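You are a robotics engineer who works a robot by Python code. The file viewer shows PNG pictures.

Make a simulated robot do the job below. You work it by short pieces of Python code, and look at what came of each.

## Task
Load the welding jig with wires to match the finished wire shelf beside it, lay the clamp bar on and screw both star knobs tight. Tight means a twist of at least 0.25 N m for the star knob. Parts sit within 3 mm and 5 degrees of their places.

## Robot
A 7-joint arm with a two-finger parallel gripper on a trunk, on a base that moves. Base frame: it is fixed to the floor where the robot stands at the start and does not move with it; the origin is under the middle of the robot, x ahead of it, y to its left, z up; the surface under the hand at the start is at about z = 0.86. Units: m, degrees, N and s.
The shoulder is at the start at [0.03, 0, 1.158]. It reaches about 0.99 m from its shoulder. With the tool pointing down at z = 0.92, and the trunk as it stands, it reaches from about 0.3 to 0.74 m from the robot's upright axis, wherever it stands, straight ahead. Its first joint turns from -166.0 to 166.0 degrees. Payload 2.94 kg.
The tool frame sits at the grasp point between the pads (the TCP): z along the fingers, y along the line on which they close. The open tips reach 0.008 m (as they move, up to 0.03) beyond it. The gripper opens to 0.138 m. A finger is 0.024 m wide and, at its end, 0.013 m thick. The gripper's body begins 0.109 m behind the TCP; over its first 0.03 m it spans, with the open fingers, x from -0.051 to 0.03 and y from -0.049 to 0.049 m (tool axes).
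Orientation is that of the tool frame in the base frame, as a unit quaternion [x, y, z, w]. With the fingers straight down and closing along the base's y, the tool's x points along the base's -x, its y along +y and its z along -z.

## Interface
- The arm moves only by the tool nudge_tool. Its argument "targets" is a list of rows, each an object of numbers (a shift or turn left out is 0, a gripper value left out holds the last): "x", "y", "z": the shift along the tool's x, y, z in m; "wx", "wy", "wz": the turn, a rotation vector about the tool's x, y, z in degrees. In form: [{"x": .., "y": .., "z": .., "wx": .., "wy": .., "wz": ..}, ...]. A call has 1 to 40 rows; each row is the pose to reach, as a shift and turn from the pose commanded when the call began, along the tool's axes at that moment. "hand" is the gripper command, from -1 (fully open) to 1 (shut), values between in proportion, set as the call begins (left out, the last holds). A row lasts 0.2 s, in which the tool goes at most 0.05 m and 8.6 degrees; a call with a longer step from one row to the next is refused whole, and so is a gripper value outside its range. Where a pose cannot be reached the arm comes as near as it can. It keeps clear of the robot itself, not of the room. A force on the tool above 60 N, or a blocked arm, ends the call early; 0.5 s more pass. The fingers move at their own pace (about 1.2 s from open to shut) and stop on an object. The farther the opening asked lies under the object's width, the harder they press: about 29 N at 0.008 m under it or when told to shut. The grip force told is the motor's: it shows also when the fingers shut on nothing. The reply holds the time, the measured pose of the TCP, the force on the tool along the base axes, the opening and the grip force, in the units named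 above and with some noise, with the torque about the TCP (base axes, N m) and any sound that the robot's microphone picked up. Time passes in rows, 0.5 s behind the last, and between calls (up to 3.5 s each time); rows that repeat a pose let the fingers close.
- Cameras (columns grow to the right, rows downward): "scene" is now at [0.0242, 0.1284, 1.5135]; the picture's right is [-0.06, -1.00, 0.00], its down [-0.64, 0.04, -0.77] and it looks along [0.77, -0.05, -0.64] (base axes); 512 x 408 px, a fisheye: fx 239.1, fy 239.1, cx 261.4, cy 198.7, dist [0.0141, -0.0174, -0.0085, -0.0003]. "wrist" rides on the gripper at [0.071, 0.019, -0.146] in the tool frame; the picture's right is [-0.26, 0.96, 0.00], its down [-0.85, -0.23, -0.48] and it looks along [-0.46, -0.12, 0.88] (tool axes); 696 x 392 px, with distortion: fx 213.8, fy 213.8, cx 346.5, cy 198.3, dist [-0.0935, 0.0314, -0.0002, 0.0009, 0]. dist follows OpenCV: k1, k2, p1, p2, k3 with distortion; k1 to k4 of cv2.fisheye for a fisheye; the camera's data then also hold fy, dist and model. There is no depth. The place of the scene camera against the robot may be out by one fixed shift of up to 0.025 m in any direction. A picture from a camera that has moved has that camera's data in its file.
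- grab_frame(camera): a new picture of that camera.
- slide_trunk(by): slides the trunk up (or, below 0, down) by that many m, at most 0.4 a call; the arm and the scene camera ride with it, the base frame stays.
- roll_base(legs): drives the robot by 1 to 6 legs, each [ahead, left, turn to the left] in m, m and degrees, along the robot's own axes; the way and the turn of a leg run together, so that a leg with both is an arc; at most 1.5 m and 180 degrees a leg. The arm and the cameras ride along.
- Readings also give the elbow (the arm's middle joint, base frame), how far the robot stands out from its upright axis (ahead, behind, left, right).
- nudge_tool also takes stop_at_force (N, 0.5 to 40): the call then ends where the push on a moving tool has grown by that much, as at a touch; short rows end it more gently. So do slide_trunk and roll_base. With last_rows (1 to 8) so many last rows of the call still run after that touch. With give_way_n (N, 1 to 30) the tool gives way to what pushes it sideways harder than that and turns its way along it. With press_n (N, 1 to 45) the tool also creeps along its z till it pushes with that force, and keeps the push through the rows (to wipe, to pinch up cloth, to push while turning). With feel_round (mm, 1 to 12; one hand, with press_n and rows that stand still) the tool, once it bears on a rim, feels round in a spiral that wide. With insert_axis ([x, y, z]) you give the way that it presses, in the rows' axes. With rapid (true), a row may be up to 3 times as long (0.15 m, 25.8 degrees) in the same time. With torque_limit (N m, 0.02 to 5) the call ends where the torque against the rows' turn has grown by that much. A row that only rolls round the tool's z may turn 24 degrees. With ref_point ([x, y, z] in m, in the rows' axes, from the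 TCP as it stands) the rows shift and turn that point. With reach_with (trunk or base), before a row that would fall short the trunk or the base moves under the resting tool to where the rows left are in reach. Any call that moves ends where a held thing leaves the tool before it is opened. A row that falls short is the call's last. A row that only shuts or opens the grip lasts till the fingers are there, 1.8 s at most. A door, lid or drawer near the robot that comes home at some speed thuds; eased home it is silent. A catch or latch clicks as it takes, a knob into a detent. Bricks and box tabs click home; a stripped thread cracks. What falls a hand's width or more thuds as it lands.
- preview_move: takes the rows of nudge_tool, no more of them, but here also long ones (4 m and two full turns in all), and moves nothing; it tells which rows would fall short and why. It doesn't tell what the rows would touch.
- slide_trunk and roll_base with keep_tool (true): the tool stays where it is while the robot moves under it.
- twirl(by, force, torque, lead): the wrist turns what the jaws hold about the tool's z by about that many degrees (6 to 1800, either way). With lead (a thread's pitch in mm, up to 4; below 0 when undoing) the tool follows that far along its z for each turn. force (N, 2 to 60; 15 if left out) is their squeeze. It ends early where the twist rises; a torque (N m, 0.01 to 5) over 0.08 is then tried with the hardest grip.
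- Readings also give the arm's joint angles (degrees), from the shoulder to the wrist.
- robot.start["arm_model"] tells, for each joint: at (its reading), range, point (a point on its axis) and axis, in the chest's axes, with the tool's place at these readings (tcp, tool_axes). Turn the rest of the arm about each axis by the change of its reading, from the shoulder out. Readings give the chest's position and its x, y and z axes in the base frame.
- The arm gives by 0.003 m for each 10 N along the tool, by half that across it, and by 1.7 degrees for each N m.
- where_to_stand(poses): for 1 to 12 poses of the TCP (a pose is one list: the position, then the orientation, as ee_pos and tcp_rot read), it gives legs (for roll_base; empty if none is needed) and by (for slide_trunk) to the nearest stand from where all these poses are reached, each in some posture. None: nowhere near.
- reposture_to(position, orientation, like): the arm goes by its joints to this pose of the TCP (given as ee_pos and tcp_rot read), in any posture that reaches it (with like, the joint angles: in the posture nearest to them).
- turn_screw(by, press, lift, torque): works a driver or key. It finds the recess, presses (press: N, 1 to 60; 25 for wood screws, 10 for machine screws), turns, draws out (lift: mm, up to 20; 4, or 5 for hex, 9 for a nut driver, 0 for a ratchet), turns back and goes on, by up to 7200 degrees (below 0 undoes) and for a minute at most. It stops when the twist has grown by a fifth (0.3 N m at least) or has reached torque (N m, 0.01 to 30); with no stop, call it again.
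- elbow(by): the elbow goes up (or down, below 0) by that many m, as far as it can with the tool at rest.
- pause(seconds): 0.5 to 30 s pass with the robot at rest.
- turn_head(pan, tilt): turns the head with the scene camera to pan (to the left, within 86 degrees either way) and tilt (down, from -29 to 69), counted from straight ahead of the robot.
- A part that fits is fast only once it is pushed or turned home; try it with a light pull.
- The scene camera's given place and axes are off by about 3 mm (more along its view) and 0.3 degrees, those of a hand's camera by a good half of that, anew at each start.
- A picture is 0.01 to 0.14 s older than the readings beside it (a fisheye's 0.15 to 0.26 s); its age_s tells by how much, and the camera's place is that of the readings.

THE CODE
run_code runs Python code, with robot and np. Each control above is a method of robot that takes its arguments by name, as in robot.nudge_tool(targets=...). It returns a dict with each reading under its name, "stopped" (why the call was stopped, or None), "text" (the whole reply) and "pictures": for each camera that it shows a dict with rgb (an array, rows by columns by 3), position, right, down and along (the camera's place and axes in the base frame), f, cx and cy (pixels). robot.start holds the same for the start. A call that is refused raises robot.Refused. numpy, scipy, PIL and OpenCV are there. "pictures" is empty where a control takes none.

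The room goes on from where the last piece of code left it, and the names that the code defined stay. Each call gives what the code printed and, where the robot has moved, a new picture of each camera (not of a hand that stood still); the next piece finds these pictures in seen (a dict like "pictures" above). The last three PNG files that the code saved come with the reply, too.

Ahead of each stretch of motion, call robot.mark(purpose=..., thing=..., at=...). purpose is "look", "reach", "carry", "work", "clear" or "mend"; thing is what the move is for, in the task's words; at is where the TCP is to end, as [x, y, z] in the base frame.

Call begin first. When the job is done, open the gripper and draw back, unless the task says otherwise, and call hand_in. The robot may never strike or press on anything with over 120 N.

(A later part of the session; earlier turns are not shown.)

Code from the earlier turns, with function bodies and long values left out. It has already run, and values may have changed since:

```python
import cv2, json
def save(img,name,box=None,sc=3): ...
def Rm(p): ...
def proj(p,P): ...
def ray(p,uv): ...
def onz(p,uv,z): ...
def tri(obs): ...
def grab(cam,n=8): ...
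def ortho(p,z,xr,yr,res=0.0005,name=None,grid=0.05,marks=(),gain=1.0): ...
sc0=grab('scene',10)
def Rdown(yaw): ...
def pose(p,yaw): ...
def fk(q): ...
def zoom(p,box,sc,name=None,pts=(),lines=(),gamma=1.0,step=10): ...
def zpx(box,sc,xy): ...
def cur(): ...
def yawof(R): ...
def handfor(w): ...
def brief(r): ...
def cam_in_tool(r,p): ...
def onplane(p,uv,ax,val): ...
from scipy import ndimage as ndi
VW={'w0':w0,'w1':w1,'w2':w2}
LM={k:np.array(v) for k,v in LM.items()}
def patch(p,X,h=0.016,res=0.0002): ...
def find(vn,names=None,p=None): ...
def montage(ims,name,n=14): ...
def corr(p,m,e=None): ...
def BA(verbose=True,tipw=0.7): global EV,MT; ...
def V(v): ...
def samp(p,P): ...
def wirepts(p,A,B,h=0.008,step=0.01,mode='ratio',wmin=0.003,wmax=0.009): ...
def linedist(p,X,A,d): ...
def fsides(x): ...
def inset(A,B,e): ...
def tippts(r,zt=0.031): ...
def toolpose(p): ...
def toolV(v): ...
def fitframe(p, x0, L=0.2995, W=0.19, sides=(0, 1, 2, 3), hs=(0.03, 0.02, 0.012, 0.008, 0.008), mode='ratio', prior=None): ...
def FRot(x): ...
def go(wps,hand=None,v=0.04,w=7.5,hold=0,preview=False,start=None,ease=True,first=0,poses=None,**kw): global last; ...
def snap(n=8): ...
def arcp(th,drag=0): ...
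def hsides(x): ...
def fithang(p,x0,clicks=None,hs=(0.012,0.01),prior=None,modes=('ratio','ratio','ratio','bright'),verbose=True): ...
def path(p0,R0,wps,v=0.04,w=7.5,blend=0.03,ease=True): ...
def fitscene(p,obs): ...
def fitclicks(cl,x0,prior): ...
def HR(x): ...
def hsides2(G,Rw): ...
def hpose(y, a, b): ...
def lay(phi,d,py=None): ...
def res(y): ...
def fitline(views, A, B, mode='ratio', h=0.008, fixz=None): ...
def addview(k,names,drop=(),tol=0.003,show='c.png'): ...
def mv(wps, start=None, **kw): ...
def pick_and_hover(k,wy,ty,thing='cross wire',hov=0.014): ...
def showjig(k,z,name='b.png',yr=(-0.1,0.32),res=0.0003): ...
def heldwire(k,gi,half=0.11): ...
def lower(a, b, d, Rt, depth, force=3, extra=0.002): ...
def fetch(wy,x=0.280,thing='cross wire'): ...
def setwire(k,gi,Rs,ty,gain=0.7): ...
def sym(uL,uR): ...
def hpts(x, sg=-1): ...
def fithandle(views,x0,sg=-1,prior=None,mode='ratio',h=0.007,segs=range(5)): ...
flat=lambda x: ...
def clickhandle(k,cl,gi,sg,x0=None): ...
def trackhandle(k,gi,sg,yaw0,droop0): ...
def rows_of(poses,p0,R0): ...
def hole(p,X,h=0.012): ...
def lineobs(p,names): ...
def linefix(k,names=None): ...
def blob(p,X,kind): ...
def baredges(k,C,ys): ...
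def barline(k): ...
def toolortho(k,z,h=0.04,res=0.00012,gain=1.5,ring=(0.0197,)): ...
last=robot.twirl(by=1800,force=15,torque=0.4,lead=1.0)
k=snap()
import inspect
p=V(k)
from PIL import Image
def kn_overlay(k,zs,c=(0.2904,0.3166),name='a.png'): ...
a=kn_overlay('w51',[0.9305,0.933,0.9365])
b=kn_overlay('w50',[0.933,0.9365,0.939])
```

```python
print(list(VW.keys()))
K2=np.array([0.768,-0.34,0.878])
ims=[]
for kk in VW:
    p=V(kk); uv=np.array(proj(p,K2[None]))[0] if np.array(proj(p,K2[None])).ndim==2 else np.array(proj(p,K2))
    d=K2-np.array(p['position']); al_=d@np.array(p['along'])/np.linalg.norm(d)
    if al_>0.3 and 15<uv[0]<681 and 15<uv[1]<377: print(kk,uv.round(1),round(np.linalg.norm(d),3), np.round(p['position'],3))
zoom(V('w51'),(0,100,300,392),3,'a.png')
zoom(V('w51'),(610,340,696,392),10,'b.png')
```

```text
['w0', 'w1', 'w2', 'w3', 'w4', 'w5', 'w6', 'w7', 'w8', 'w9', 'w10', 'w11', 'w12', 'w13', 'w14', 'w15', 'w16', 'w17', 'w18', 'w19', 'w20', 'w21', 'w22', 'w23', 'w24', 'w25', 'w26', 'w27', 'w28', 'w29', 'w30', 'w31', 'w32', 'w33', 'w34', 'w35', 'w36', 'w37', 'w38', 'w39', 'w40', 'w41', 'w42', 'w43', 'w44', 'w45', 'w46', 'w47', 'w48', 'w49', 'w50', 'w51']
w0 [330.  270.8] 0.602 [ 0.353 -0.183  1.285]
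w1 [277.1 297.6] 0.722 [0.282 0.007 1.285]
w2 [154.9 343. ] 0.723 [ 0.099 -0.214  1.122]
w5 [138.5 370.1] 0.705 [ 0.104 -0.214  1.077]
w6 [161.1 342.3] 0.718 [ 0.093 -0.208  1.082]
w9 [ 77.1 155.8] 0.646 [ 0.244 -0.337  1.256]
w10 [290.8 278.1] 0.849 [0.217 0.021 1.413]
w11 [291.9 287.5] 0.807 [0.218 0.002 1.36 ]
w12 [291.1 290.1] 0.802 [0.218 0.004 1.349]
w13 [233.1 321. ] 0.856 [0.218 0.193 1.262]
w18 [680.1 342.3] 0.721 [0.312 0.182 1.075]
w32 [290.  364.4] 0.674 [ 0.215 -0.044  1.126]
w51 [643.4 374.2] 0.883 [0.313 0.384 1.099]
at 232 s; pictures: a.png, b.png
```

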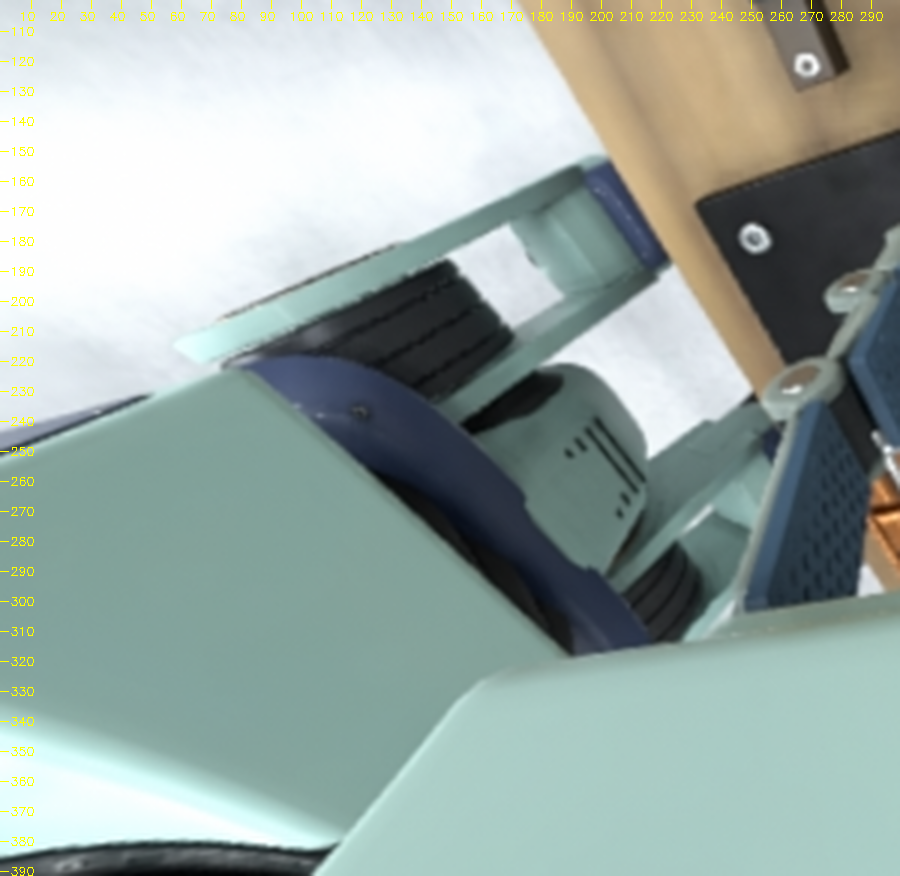

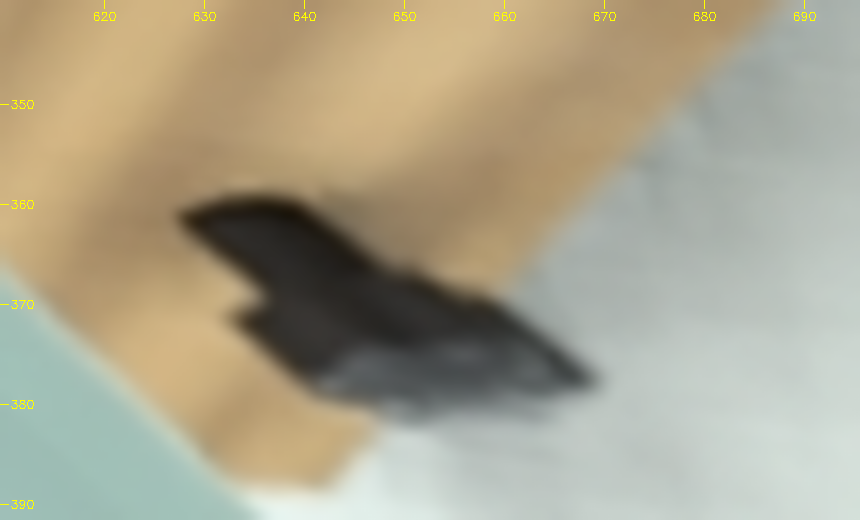

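```python
def vis(kk,P):
    p=V(kk); uv=np.array(proj(p,np.array(P)[None])).reshape(-1)
    d=np.array(P)-np.array(p['position']); al_=d@np.array(p['along'])/np.linalg.norm(d)
    return al_>0.3 and 5<uv[0]<691 and 5<uv[1]<387, uv
for kk in VW:
    bx_=(0,0) if int(kk[1:])<13 else (-0.07,0.19)
    ok,uv=vis(kk,[bx_[0]+0.08,bx_[1],0.84])
    if ok: print(kk,uv.round(),np.round(V(kk)['position'],3),round(yawof(toolV(kk)[1])))
tiles=[]
for kk in ['w0','w1','w2','w5','w6','w9','w10','w11','w13','w32']:
    ok,uv=vis(kk,K2); p=V(kk)
    M_=np.array([[1/8,0,uv[0]-15],[0,1/8,uv[1]-15]],np.float32)
    t=cv2.warpAffine(p['rgb'].astype(np.uint8),M_,(240,240),flags=cv2.INTER_CUBIC|cv2.WARP_INVERSE_MAP)
    t=t.copy(); cv2.drawMarker(t,(120,120),(255,0,0),cv2.MARKER_CROSS,10,1); cv2.putText(t,kk,(3,14),0,0.5,(255,255,0),1); tiles.append(t)
Image.fromarray(np.vstack([np.hstack(tiles[:5]),np.hstack(tiles[5:])])).save('a.png')
```

```text
w2 [484. 159.] [ 0.099 -0.214  1.122] 45
w3 [521. 176.] [ 0.103 -0.216  1.054] 45
w4 [520. 176.] [ 0.102 -0.216  1.054] 44
w5 [509. 168.] [ 0.104 -0.214  1.077] 45
w6 [516. 169.] [ 0.093 -0.208  1.082] 45
w7 [520. 177.] [ 0.101 -0.217  1.053] 45
w8 [432. 311.] [ 0.146 -0.341  1.044] 92
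w9 [442. 223.] [ 0.244 -0.337  1.256] 93
w10 [320.  21.] [0.217 0.021 1.413] 0
w11 [325.   7.] [0.218 0.002 1.36 ] 0
w12 [324.   6.] [0.218 0.004 1.349] 0
w18 [ 98. 156.] [0.312 0.182 1.075] -90
w19 [ 91. 160.] [0.31  0.181 1.06 ] -90
w37 [438. 292.] [0.367 0.268 1.084] -180
w38 [440. 301.] [0.365 0.267 1.067] -179
w42 [556. 153.] [0.27 0.04 1.11] 90
w43 [562. 155.] [0.271 0.042 1.102] 90
w44 [579. 159.] [0.272 0.041 1.079] 90
w49 [313. 303.] [0.35  0.359 1.104] -129
w50 [314. 304.] [0.351 0.358 1.101] -129
w51 [213. 268.] [0.313 0.384 1.099] -92
at 232 s; pictures: a.png
```

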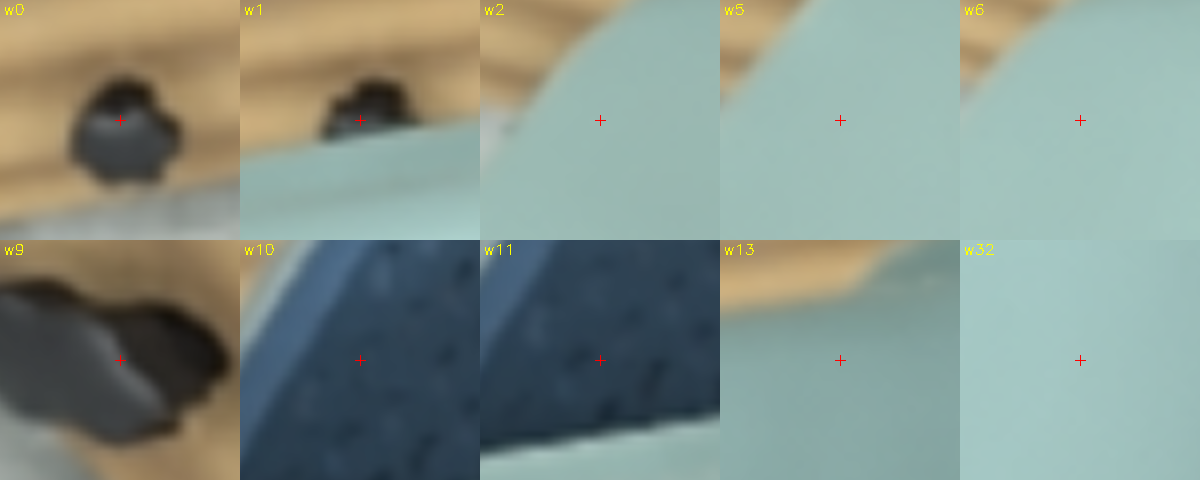

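```python
def uvt(kk,x,y):
    ok,uv=vis(kk,K2); return (uv[0]-15+x/8, uv[1]-15+y/8)
obs_=[('w0',uvt('w0',125,146)),('w9',uvt('w9',55,125)),('w51',(654,377.5))]
for kk,uv in obs_: print(kk,np.round(onz(V(kk),uv,0.883),4) if True else '')
for kk in ['w2','w9','w42']:
    Image.fromarray(cv2.resize(V(kk)['rgb'].astype(np.uint8),None,fx=1.8,fy=1.8,interpolation=cv2.INTER_CUBIC)).save(kk+'.png')
```

```text
w0 [[ 0.7752 -0.3403  0.883 ]]
w9 [[ 0.7757 -0.3418  0.883 ]]
w51 [[ 0.776  -0.3368  0.883 ]]
at 232 s; pictures: w2.png, w9.png, w42.png
```

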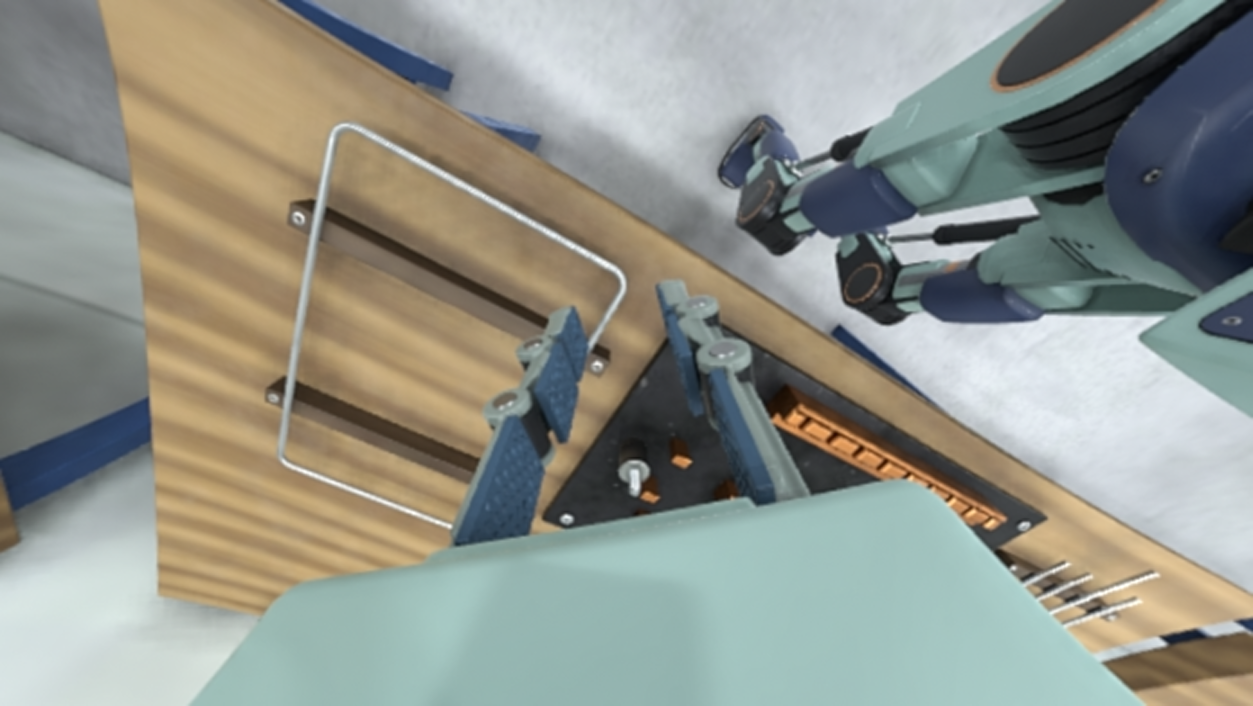

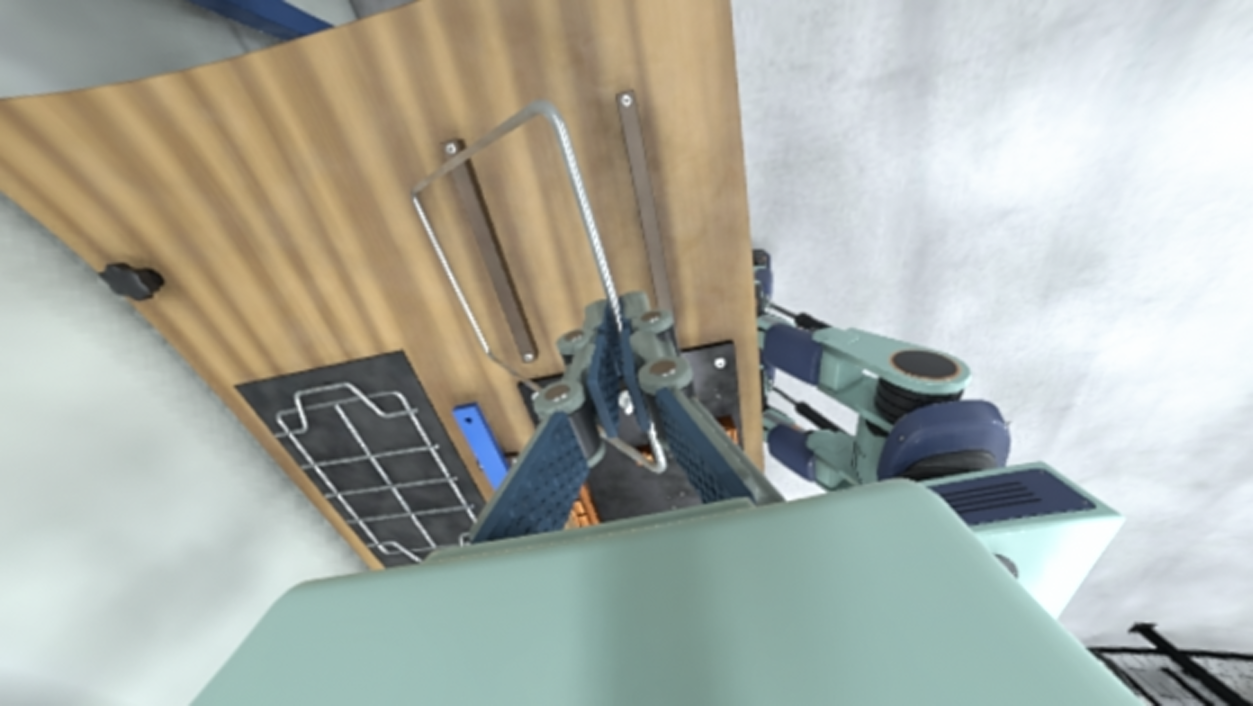

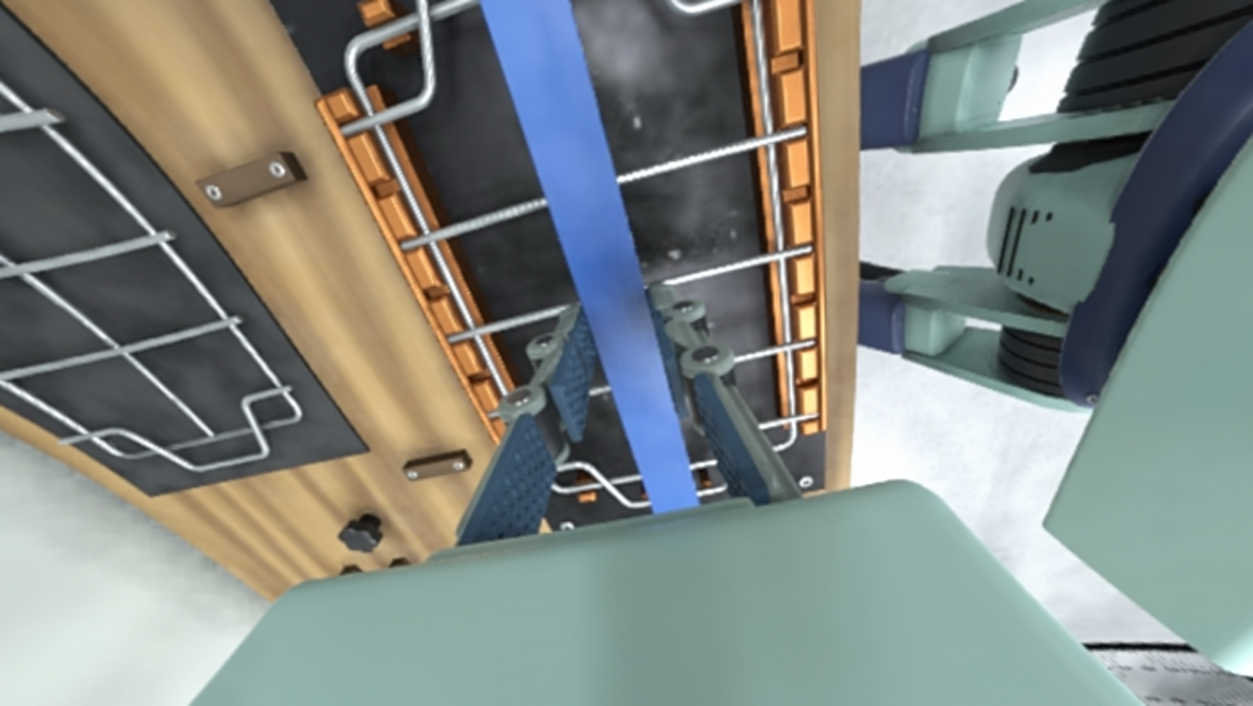

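```python
print(type(VW['w9']), VW['w9'].keys() if hasattr(VW['w9'],'keys') else '')
def body_off(kk): return np.array([0,0,0.]) if int(kk[1:])<=12 else np.array([-0.072,0.191,0])
# triangulate vent and screws
def rayb(kk,uv):
    p=V(kk); o=np.array(p['position']); q=np.array(onz(p,uv,0.5)).reshape(-1); d=q-o; d/=np.linalg.norm(d); return o-body_off(kk),d
def trib(L):
    A=np.zeros((3,3)); b=np.zeros(3); RS=[rayb(*l) for l in L]
    for o,d in RS:
        M=np.eye(3)-np.outer(d,d); A+=M; b+=M@o
    x=np.linalg.solve(A,b); return x.round(3),[round(float(np.linalg.norm(np.cross(x-o,d))),4) for o,d in RS]
print('left screw',trib([('w42',(1093/1.8,400/1.8)),('w51',(121,237))]))
print('right screw',trib([('w2',(1152/1.8,176/1.8)),('w9',(903/1.8,438/1.8))]))
print('vent',trib([('w42',(1012/1.8,245/1.8)),('w51',(205,253)),('w2',(1072/1.8,252/1.8))]))
xs=np.arange(-0.05,0.25,0.004); ys=np.arange(-0.25,0.25,0.004); zs_=np.arange(0.6,1.05,0.01)
Gd=np.stack(np.meshgrid(xs,ys,zs_,indexing='ij'),-1).reshape(-1,3)
free=np.zeros(len(Gd),int)
for kk in VW:
    n_=int(kk[1:])
    if n_ in (13,): continue
    p=V(kk); P=Gd+body_off(kk)
    d=P-np.array(p['position']); al_=d@np.array(p['along'])/np.linalg.norm(d,axis=1)
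    uv=np.array(proj(p,P)); ok=(al_>0.42)&(uv[:,0]>2)&(uv[:,0]<693)&(uv[:,1]>2)&(uv[:,1]<389)
    rgb=p['rgb'].astype(float)
    R_,G_,B_=rgb[...,0],rgb[...,1],rgb[...,2]
    fl=(R_>140)&(np.abs(G_-R_)<10)&(np.abs(B_-R_)<22)
    wood=(R_>G_+12)&(G_>B_+20)&(R_>110)
    fl=ndi.binary_erosion(fl,iterations=2); wood=ndi.binary_erosion(wood,iterations=2)
    u=np.clip(uv[:,0].round().astype(int),0,695); v=np.clip(uv[:,1].round().astype(int),0,391)
    free+=ok&(fl[v,u]|(wood[v,u]&(P[:,2]>0.865)))
occ=(free==0).reshape(len(xs),len(ys),len(zs_))
for iz,z in enumerate(zs_):
    if iz%2: continue
    row=[]
    for y in [-0.16,-0.12,-0.08,-0.04,0,0.04,0.08,0.12,0.16]:
        iy=np.argmin(abs(ys-y)); col=occ[:,iy,iz]
        fr=np.where(~col&(xs>0.0))[0]
        row.append('%.3f'%xs[fr[0]] if len(fr) else ' -- ')
    print('%.2f'%z,row)
```

```text
<class 'dict'> dict_keys(['position', 'right', 'down', 'along', 'f', 'cx', 'cy', 'fy', 'dist', 'model', 'age_s', 'rgb', 'flt'])
left screw (array([0.017, 0.114, 0.871]), [0.0014, 0.0014])
right screw (array([-0.05 ,  0.064,  0.88 ]), [0.0007, 0.0007])
vent (array([0.039, 0.02 , 0.842]), [0.0446, 0.0342, 0.0729])
code82:28: RuntimeWarning: invalid value encountered in cast
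  u=np.clip(uv[:,0].round().astype(int),0,695); v=np.clip(uv[:,1].round().astype(int),0,391)
0.60 ['0.002', '0.002', '0.002', '0.002', '0.002', '0.002', '0.002', '0.010', '0.002']
0.62 ['0.002', '0.002', '0.002', '0.002', '0.002', '0.002', '0.034', '0.006', '0.002']
0.64 ['0.002', '0.002', '0.002', '0.002', '0.002', '0.002', '0.046', '0.002', '0.002']
0.66 ['0.002', '0.002', '0.002', '0.002', '0.002', '0.002', '0.034', '0.002', '0.002']
0.68 ['0.002', '0.002', '0.002', '0.002', '0.002', '0.002', '0.030', '0.002', '0.074']
0.70 ['0.002', '0.002', '0.002', '0.002', '0.002', '0.002', '0.006', '0.002', '0.014']
0.72 ['0.002', '0.002', '0.002', '0.002', '0.002', '0.002', '0.002', '0.002', '0.006']
0.74 ['0.002', '0.002', '0.002', '0.006', '0.014', '0.010', '0.002', '0.002', '0.038']
0.76 ['0.002', '0.002', '0.002', '0.010', '0.022', '0.010', '0.002', '0.002', '0.042']
0.78 ['0.002', '0.002', '0.002', '0.018', '0.030', '0.002', '0.002', '0.018', '0.038']
0.80 ['0.002', '0.002', '0.002', '0.022', '0.030', '0.002', '0.002', '0.038', '0.026']
0.82 ['0.002', '0.002', '0.018', '0.030', '0.022', '0.018', '0.070', '0.050', '0.014']
0.84 ['0.002', '0.002', '0.022', '0.034', '0.014', '0.010', '0.058', '0.030', '0.002']
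0.86 ['0.002', '0.002', '0.030', '0.042', '0.006', '0.010', '0.046', '0.022', '0.002']
0.88 ['0.002', '0.002', '0.034', '0.034', '0.002', '0.058', '0.034', '0.018', '0.006']
0.90 ['0.002', '0.002', '0.042', '0.022', '0.002', '0.042', '0.030', '0.018', '0.022']
0.92 ['0.002', '0.002', '0.046', '0.018', '0.054', '0.038', '0.030', '0.030', '0.030']
0.94 ['0.002', '0.002', '0.046', '0.022', '0.050', '0.042', '0.034', '0.034', '0.034']
0.96 ['0.002', '0.046', '0.038', '0.058', '0.050', '0.034', '0.042', '0.042', '0.050']
0.98 ['0.002', '0.054', '0.038', '0.054', '0.050', '0.050', '0.050', '0.058', '0.074']
1.00 ['0.002', '0.054', '0.066', '0.062', '0.058', '0.058', '0.066', '0.082', '0.102']
1.02 ['0.002', '0.002', '0.074', '0.066', '0.066', '0.074', '0.098', '0.114', '0.134']
1.04 ['0.002', '0.070', '0.070', '0.070', '0.086', '0.102', '0.122', '0.150', '0.166']
at 232 s; pictures: none, as the robot has not moved
```

```python
def body_off(kk): return np.array([0,0,0.]) if int(kk[1:])<=0 else np.array([-0.072,0.191,0])
print('vent',trib([('w42',(1012/1.8,245/1.8)),('w51',(205,253)),('w2',(1072/1.8,252/1.8))]))
xs=np.arange(-0.05,0.3,0.004); zs_=np.arange(0.3,1.05,0.01)
Gd=np.stack(np.meshgrid(xs,ys,zs_,indexing='ij'),-1).reshape(-1,3)
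free=np.zeros(len(Gd),int)
for kk in ['w2','w3','w5','w6','w7','w8','w9','w10','w11','w12','w18','w19','w37','w38','w42','w43','w44','w49','w50','w51']:
    p=V(kk); P=Gd+body_off(kk)
    d=P-np.array(p['position']); al_=d@np.array(p['along'])/np.linalg.norm(d,axis=1)
    uv=np.nan_to_num(np.array(proj(p,P)),nan=-1,posinf=-1,neginf=-1).clip(-10,2000); ok=(al_>0.42)&(uv[:,0]>2)&(uv[:,0]<693)&(uv[:,1]>2)&(uv[:,1]<389)
    rgb=p['rgb'].astype(float)
    R_,G_,B_=rgb[...,0],rgb[...,1],rgb[...,2]
    fl=(R_>140)&(np.abs(G_-R_)<10)&(np.abs(B_-R_)<22)
    wood=(R_>G_+12)&(G_>B_+20)&(R_>110)
    fl=ndi.binary_erosion(fl,iterations=2); wood=ndi.binary_erosion(wood,iterations=2)
    u=np.clip(uv[:,0].round().astype(int),0,695); v=np.clip(uv[:,1].round().astype(int),0,391)
    free+=ok&(fl[v,u]|(wood[v,u]&(P[:,2]>0.865)))
occ=(free==0).reshape(len(xs),len(ys),len(zs_))
for iz,z in enumerate(zs_):
    if iz%2: continue
    row=[]
    for y in [-0.2,-0.16,-0.12,-0.08,-0.04,0,0.04,0.08,0.12,0.16,0.2]:
        iy=np.argmin(abs(ys-y)); col=occ[:,iy,iz]
        fr=np.where(~col&(xs>0.0))[0]
        row.append('%.3f'%xs[fr[0]] if len(fr) else '  -- ')
    print('%.2f'%z,' '.join(row))
q=Rdown(0).as_quat().tolist()
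for yaw in [0,90,-90]:
    q=Rdown(yaw).as_quat().tolist()
    print(yaw, robot.where_to_stand(poses=[[0.7755,-0.34,0.900]+q,[0.7755,-0.34,0.95]+q]))
    print(yaw, robot.where_to_stand(poses=[[0.7755,-0.34,0.900]+q,[0.7755,-0.34,0.95]+q,[0.2904,-0.0935,0.95]+q]))
```

```text
vent (array([ 0.024, -0.001,  0.783]), [0.0033, 0.0014, 0.0031])
0.30 0.002 0.134 0.266 0.178 0.002 0.014 0.090 0.098 0.138 0.022 0.022
0.32 0.002 0.146 0.250 0.178 0.010 0.022 0.090 0.118 0.070 0.002 0.002
0.34 0.002 0.030 0.002 0.178 0.014 0.118 0.094 0.126 0.066 0.002 0.002
0.36 0.002 0.002 0.002 0.178 0.022 0.098 0.098 0.138 0.002 0.022 0.002
0.38 0.002 0.002 0.002 0.006 0.026 0.098 0.118 0.146 0.002 0.018 0.002
0.40 0.002 0.002 0.002 0.002 0.034 0.102 0.130 0.006 0.002 0.010 0.002
0.42 0.002 0.002 0.170 0.002 0.038 0.102 0.142 0.002 0.002 0.002 0.002
0.44 0.002 0.002 0.026 0.182 0.046 0.114 0.150 0.002 0.030 0.006 0.002
0.46 0.002 0.002 0.018 0.178 0.050 0.134 0.026 0.002 0.022 0.010 0.002
0.48 0.002 0.002 0.018 0.158 0.054 0.142 0.018 0.002 0.018 0.002 0.002
0.50 0.002 0.002 0.182 0.098 0.062 0.018 0.006 0.002 0.022 0.002 0.114
0.52 0.002 0.002 0.182 0.102 0.002 0.002 0.002 0.002 0.010 0.002 0.010
0.54 0.002 0.178 0.010 0.102 0.002 0.002 0.002 0.002 0.006 0.022 0.022
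0.56 0.002 0.182 0.142 0.106 0.002 0.002 0.002 0.002 0.002 0.054 0.038
0.58 0.002 0.034 0.122 0.106 0.002 0.002 0.002 0.002 0.050 0.050 0.054
0.60 0.002 0.150 0.122 0.106 0.002 0.002 0.002 0.002 0.066 0.066 0.002
0.62 0.002 0.022 0.122 0.090 0.002 0.002 0.002 0.078 0.078 0.078 0.002
0.64 0.002 0.046 0.082 0.058 0.002 0.002 0.002 0.106 0.094 0.090 0.002
0.66 0.002 0.130 0.146 0.058 0.002 0.002 0.002 0.106 0.106 0.082 0.002
0.68 0.002 0.130 0.110 0.054 0.002 0.002 0.002 0.062 0.094 0.066 0.002
0.70 0.002 0.130 0.094 0.050 0.002 0.002 0.002 0.054 0.082 0.050 0.002
0.72 0.002 0.074 0.002 0.042 0.002 0.002 0.002 0.058 0.002 0.042 0.002
0.74 0.002 0.062 0.002 0.034 0.002 0.014 0.014 0.054 0.002 0.030 0.002
0.76 0.002 0.046 0.002 0.026 0.034 0.034 0.034 0.046 0.002 0.022 0.002
0.78 0.002 0.042 0.018 0.022 0.050 0.050 0.054 0.042 0.022 0.038 0.002
0.80 0.002 0.034 0.038 0.050 0.070 0.066 0.066 0.046 0.046 0.026 0.002
0.82 0.002 0.018 0.042 0.058 0.086 0.078 0.058 0.058 0.066 0.014 0.002
0.84 0.002 0.010 0.078 0.094 0.086 0.070 0.058 0.070 0.062 0.002 0.002
0.86 0.002 0.002 0.098 0.098 0.082 0.070 0.078 0.078 0.054 0.002 0.002
0.88 0.002 0.002 0.110 0.090 0.082 0.086 0.086 0.086 0.038 0.014 0.002
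0.90 0.002 0.002 0.030 0.090 0.094 0.094 0.094 0.094 0.046 0.046 0.002
0.92 0.002 0.002 0.054 0.098 0.102 0.102 0.102 0.082 0.082 0.086 0.018
0.94 0.002 0.002 0.054 0.106 0.106 0.110 0.126 0.114 0.114 0.110 0.054
0.96 0.002 0.002 0.054 0.114 0.118 0.134 0.142 0.142 0.138 0.110 0.078
0.98 0.050 0.030 0.074 0.126 0.142 0.162 0.166 0.166 0.142 0.110 0.078
1.00 0.002 0.122 0.114 0.150 0.170 0.190 0.194 0.170 0.146 0.110 0.082
1.02 0.138 0.142 0.162 0.178 0.202 0.218 0.202 0.170 0.146 0.134 0.166
1.04 0.154 0.170 0.190 0.206 0.238 0.226 0.202 0.186 0.262   --  0.206
0 {'stopped': None, 'text': 'legs: None\nby: None', 'legs': None, 'by': None, 'pictures': {}}
0 {'stopped': None, 'text': 'legs: None\nby: None', 'legs': None, 'by': None, 'pictures': {}}
90 {'stopped': None, 'text': 'legs: None\nby: None', 'legs': None, 'by': None, 'pictures': {}}
90 {'stopped': None, 'text': 'legs: None\nby: None', 'legs': None, 'by': None, 'pictures': {}}
-90 {'stopped': None, 'text': 'legs: None\nby: None', 'legs': None, 'by': None, 'pictures': {}}
-90 {'stopped': None, 'text': 'legs: None\nby: None', 'legs': None, 'by': None, 'pictures': {}}
at 232 s; pictures: scene, wrist
```

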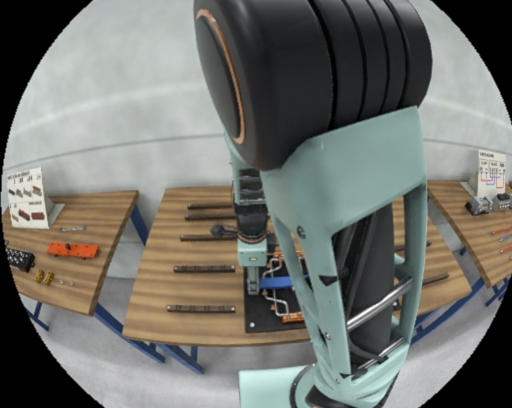

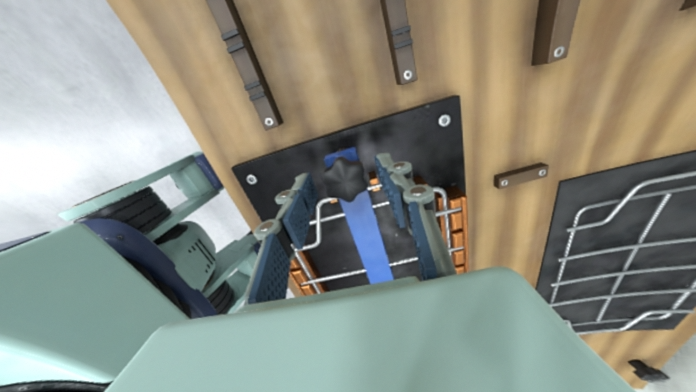

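```python
q=Rdown(0).as_quat().tolist()
for x in [0.62,0.66,0.68,0.70,0.72,0.74,0.76,0.78,0.8]:
    for y in [0.19,-0.34]:
        r=robot.where_to_stand(poses=[[x,y,0.900]+q]); print(x,y,r['legs'],r['by'])
print(robot.start['arm_model'])
```

```text
0.62 0.19 [[0.075, 0.0, 0.0]] 0.0
0.62 -0.34 [[0.225, -0.3, 0.0]] -0.3
0.66 0.19 [[0.225, 0.0, 0.0]] -0.3
0.66 -0.34 [[0.225, -0.3, 0.0]] -0.3
0.68 0.19 [[0.225, 0.0, 0.0]] -0.3
0.68 -0.34 [[0.225, -0.3, 0.0]] -0.3
0.7 0.19 [[0.225, 0.0, 0.0]] -0.3
0.7 -0.34 [[0.225, -0.3, 0.0]] -0.3
0.72 0.19 [[0.225, 0.0, 0.0]] -0.3
0.72 -0.34 [[0.225, -0.3, 0.0]] -0.3
0.74 0.19 [[0.225, 0.0, 0.0]] -0.3
0.74 -0.34 [[0.3, -0.3, 0.0], [0.0, 0.0, 60.0]] -0.3
0.76 0.19 [[0.225, 0.0, 0.0]] -0.3
0.76 -0.34 [[0.3, -0.3, 0.0], [0.0, 0.0, 60.0]] -0.3
0.78 0.19 [[0.225, 0.0, 0.0]] -0.3
0.78 -0.34 [[0.3, -0.3, 0.0], [0.0, 0.0, 60.0]] -0.3
0.8 0.19 [[0.3, 0.0, 0.0], [0.0, 0.0, 60.0]] -0.3
0.8 -0.34 None None
{'at': [46.54, 11.97, 22.22, 99.98, -4.83, 68.99, -23.0], 'range': [[-164.0, 164.0], [-84.0, 118.0], [-147.0, 147.0], [2.0, 147.0], [-164.0, 164.0], [-115.0, 115.0], [-172.0, 172.0]], 'point': [[0.03, 0.0, -0.14], [0.03, 0.0, 0.0], [0.0454, -0.0163, 0.1057], [0.1121, -0.0678, 0.3456], [0.2184, -0.1161, 0.3373], [0.4229, -0.203, 0.2519], [0.4229, -0.203, 0.1819]], 'axis': [[0.0, 0.0, -1.0], [0.7259, 0.6879, 0.0], [0.1426, -0.1505, 0.9783], [0.4174, 0.9053, 0.0784], [0.8592, -0.3651, -0.3585], [0.391, 0.9204, -0.0002], [-0.0001, -0.0002, -1.0]], 'slides': [False, False, False, False, False, False, False], 'tcp': [0.4228, -0.203, -0.0201], 'tool_axes': [[-1.0, 0.0002, 0.0001], [0.0002, 1.0, -0.0002], [-0.0001, -0.0002, -1.0]]}
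at 232 s; pictures: scene, wrist
```

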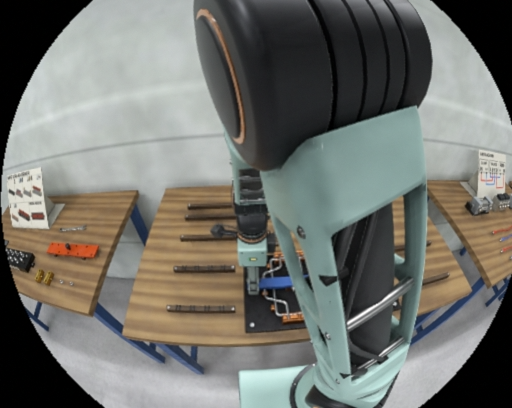

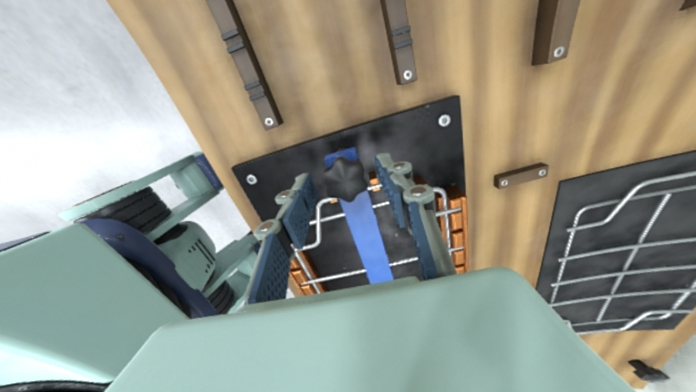

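```python
for kk in ['w2','w8','w5']:
    Image.fromarray(cv2.resize(V(kk)['rgb'].astype(np.uint8),None,fx=1.8,fy=1.8,interpolation=cv2.INTER_CUBIC)).save(kk+'.png')
for kk,uvs in [('w9',[(733/1.8,30/1.8),(748/1.8,220/1.8),(760/1.8,430/1.8)]),('w2',[(300/1.8,15/1.8),(600/1.8,190/1.8),(900/1.8,382/1.8)]),('w42',[(860/1.8,50/1.8),(853/1.8,450/1.8)])]:
    for uv in uvs: print(kk,np.round(onz(V(kk),uv,0.86),4))
zoom(sc0 if isinstance(sc0,dict) and 'rgb' in sc0 else seen['scene'],(280,220,512,408),5,'a.png')
print(np.round(sc0['position'],3))
```

```text
w9 [[ 0.131  -0.4098  0.86  ]]
w9 [[ 0.1323 -0.2512  0.86  ]]
w9 [[0.1344 0.0215 0.86  ]]
w2 [[ 0.1271 -0.4024  0.86  ]]
w2 [[ 0.1255 -0.2155  0.86  ]]
w2 [[0.127  0.0723 0.86  ]]
w42 [[0.1316 0.0228 0.86  ]]
w42 [[0.1311 0.3169 0.86  ]]
[0.024 0.128 1.514]
at 232 s; pictures: w8.png, w5.png, a.png
```

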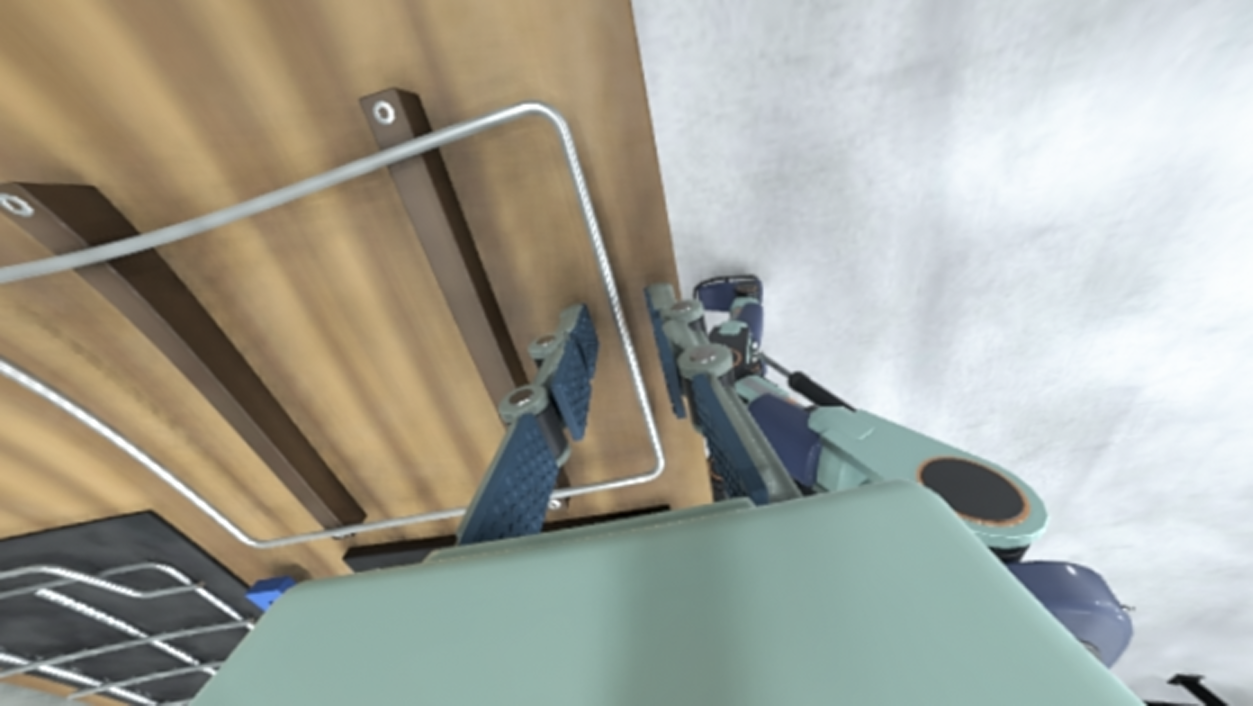

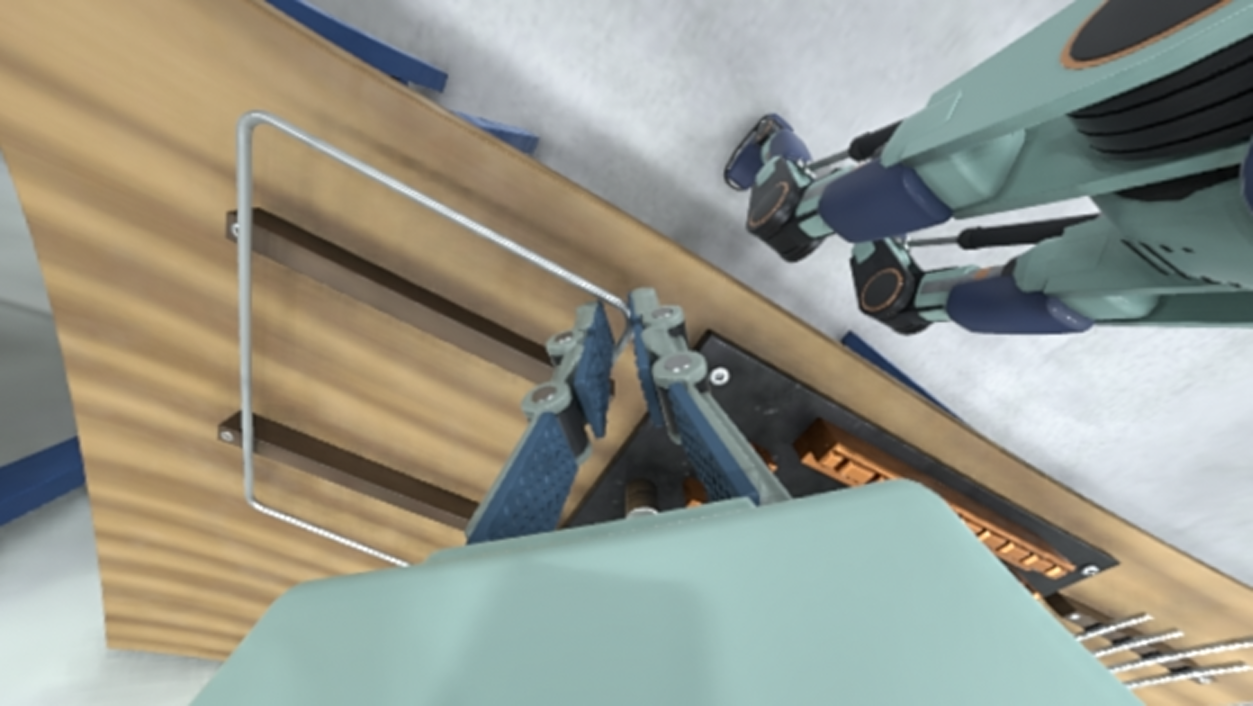

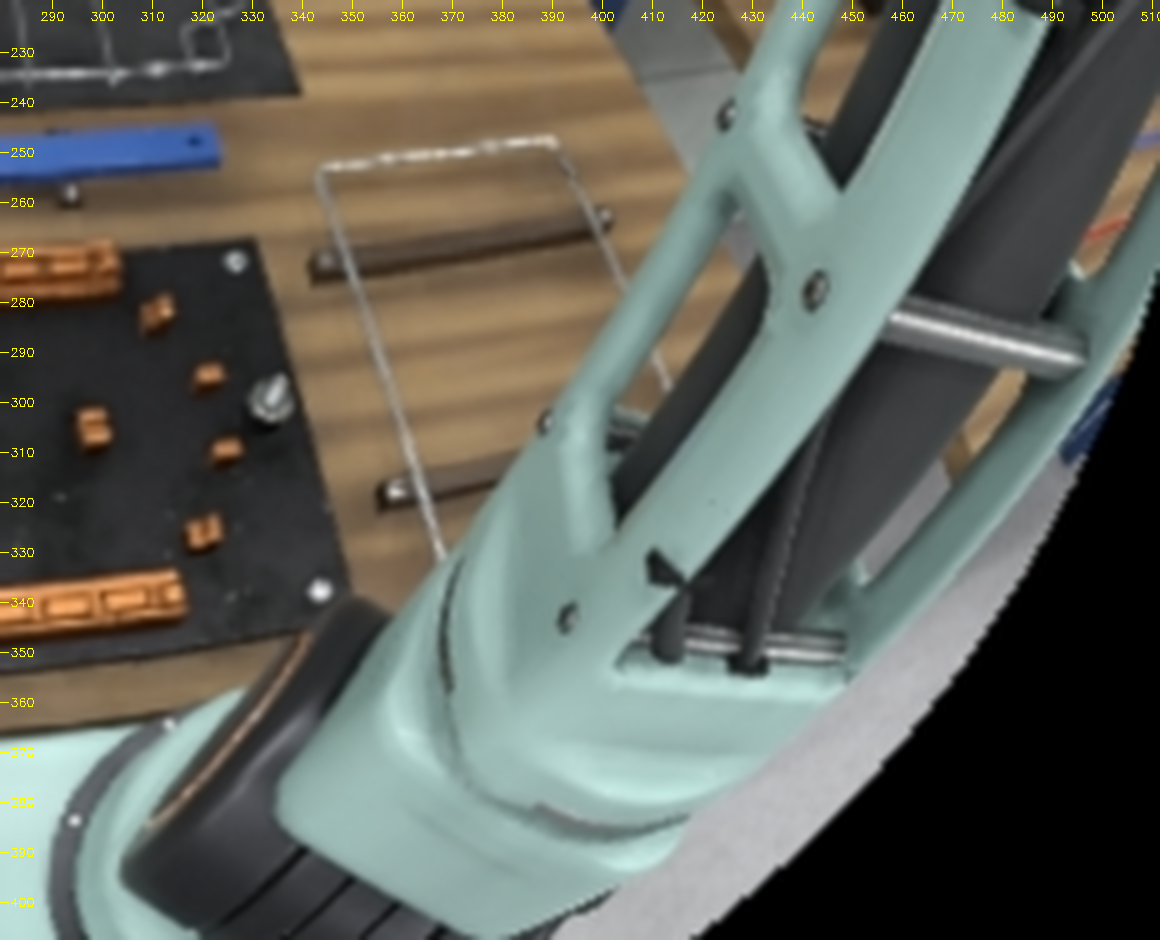

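```python
for nm,kk,uv in [('legA1','w5',(447,73)),('legA2','w5',(442,92)),('legB1','w5',(538,136)),('legB2','w5',(532,155)),('legL','w5',(850,332)),('legL2','w5',(842,342)),
                 ('foot','w5',(770,115)),('foot2','w5',(727,180)),('foot w8','w8',(758,277)),('foot w8 b','w8',(697,285))]:
    print(nm,np.round(onz(V(kk),(uv[0]/1.8,uv[1]/1.8),0.0),3))
f=lambda a,b:(a/1.8,b/1.8)
print('ring',trib([('w5',f(770,203)),('w8',f(737,358))]))
print('hipdisc',trib([('w8',f(973,490)),('w9',f(925,364))]))
print('navy top corner outer',trib([('w5',f(905,166)),('w8',f(812,412)),('w9',f(822,343))]))
print('navy top inner',trib([('w5',f(950,213)),('w42',f(918,143))]))
print('navy top outer',trib([('w5',f(905,166)),('w42',f(927,52))]))
print('cyl',trib([('w5',f(852,150)),('w8',f(793,378)),('w9',f(800,318))]))
zoom(V('w9'),(400,120,640,300),5,'a.png')
zoom(V('w8'),(370,130,640,380),4,'b.png')
```

```text
legA1 [[ 0.148 -0.671  0.   ]]
legA2 [[ 0.191 -0.669  0.   ]]
legB1 [[ 0.168 -0.423  0.   ]]
legB2 [[ 0.215 -0.418  0.   ]]
legL [[0.175 0.648 0.   ]]
legL2 [[0.214 0.651 0.   ]]
foot [[-0.158  0.05   0.   ]]
foot2 [[0.019 0.047 0.   ]]
foot w8 [[-0.16   0.047  0.   ]]
foot w8 b [[0.012 0.034 0.   ]]
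ring (array([ 0.115, -0.208,  0.522]), [0.0118, 0.0118])
hipdisc (array([-0.063, -0.171,  0.79 ]), [0.0003, 0.0003])
navy top corner outer (array([-0.005, -0.099,  0.556]), [0.0098, 0.0073, 0.0116])
navy top inner (array([ 0.046, -0.088,  0.679]), [0.0034, 0.0034])
navy top outer (array([ 0.042, -0.164,  0.677]), [0.0014, 0.0014])
cyl (array([ 0.007, -0.137,  0.498]), [0.0017, 0.0015, 0.0031])
at 232 s; pictures: a.png, b.png
```

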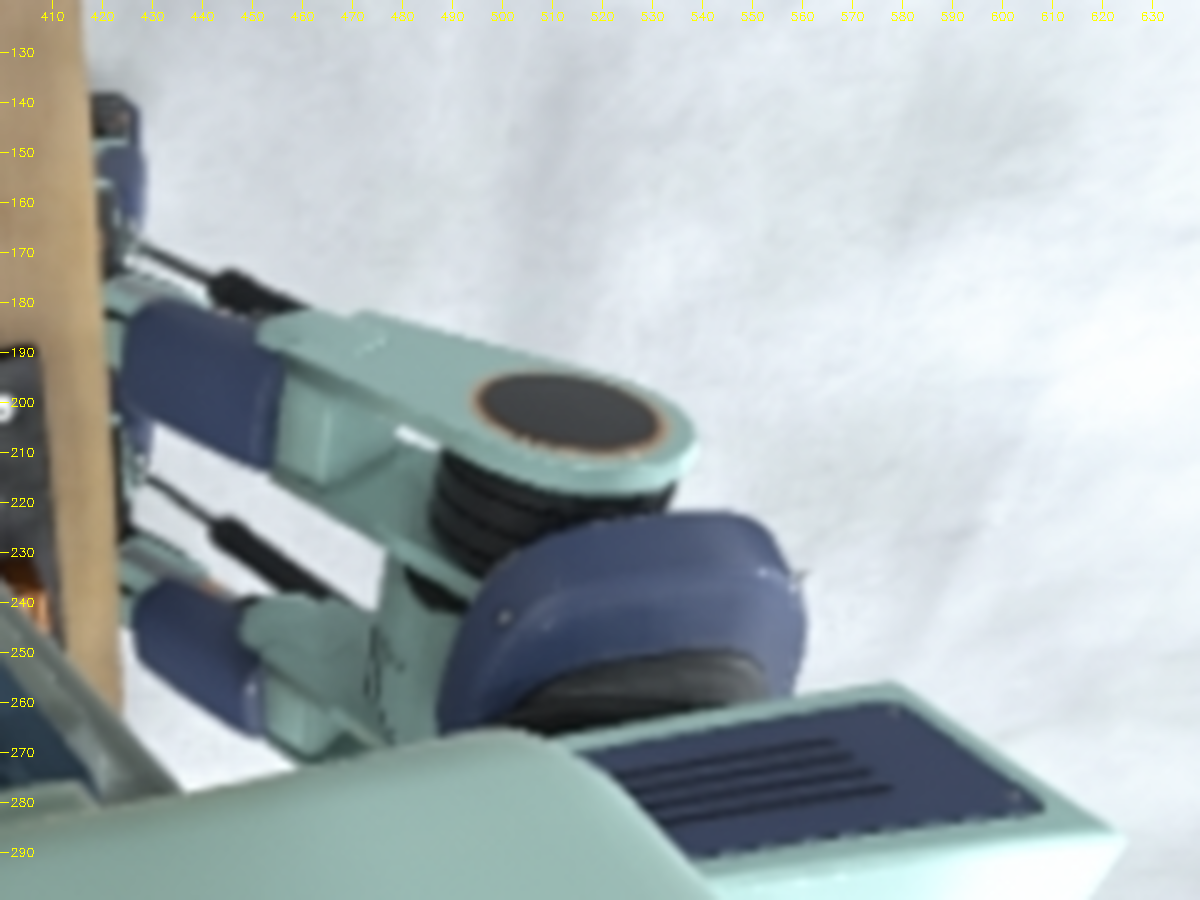

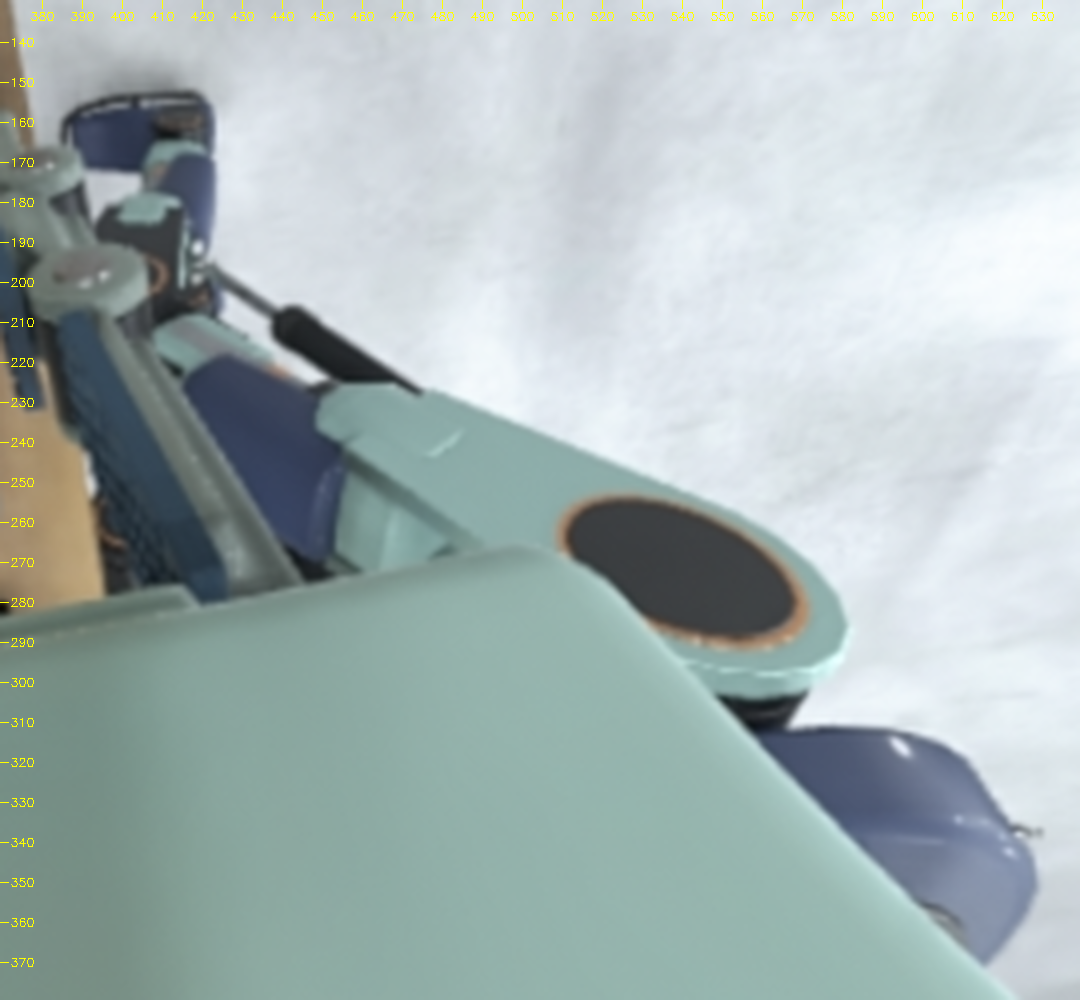

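```python
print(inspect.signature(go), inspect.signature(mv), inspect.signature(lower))
p0,R0=cur(); RC={'R':R0,'n':1}
robot.mark(purpose="clear", thing="star knob", at=[0.2904,0.3166,1.03])
mv([(np.array([0.2904,0.3166,1.03]),R0)],start=np.array([0.2903,0.3160,0.9512]))
brief(last)
robot.mark(purpose="reach", thing="second star knob", at=[0.372,-0.043,1.03])
last=robot.roll_base(legs=[[0.080,-0.358,0]])
brief(last); print(last['robot x, y, heading'] if 'robot x, y, heading' in last else last['text'])
```

```text
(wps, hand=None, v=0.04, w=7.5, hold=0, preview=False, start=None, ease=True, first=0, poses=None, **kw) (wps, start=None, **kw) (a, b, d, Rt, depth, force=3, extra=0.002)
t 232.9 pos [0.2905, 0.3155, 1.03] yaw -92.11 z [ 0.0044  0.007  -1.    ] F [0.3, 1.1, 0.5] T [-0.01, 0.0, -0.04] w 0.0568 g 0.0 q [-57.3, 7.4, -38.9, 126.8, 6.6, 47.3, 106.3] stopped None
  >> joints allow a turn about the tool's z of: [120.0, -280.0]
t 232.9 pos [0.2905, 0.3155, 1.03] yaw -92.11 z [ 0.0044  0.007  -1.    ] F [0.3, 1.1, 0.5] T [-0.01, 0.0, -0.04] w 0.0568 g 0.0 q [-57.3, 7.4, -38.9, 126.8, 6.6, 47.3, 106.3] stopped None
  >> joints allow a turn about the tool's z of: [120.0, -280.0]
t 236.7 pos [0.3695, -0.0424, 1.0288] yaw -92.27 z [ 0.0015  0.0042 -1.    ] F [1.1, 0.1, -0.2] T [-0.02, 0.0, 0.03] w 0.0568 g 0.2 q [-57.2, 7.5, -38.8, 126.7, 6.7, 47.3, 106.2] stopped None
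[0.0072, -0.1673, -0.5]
at 237 s; pictures: scene, wrist
```

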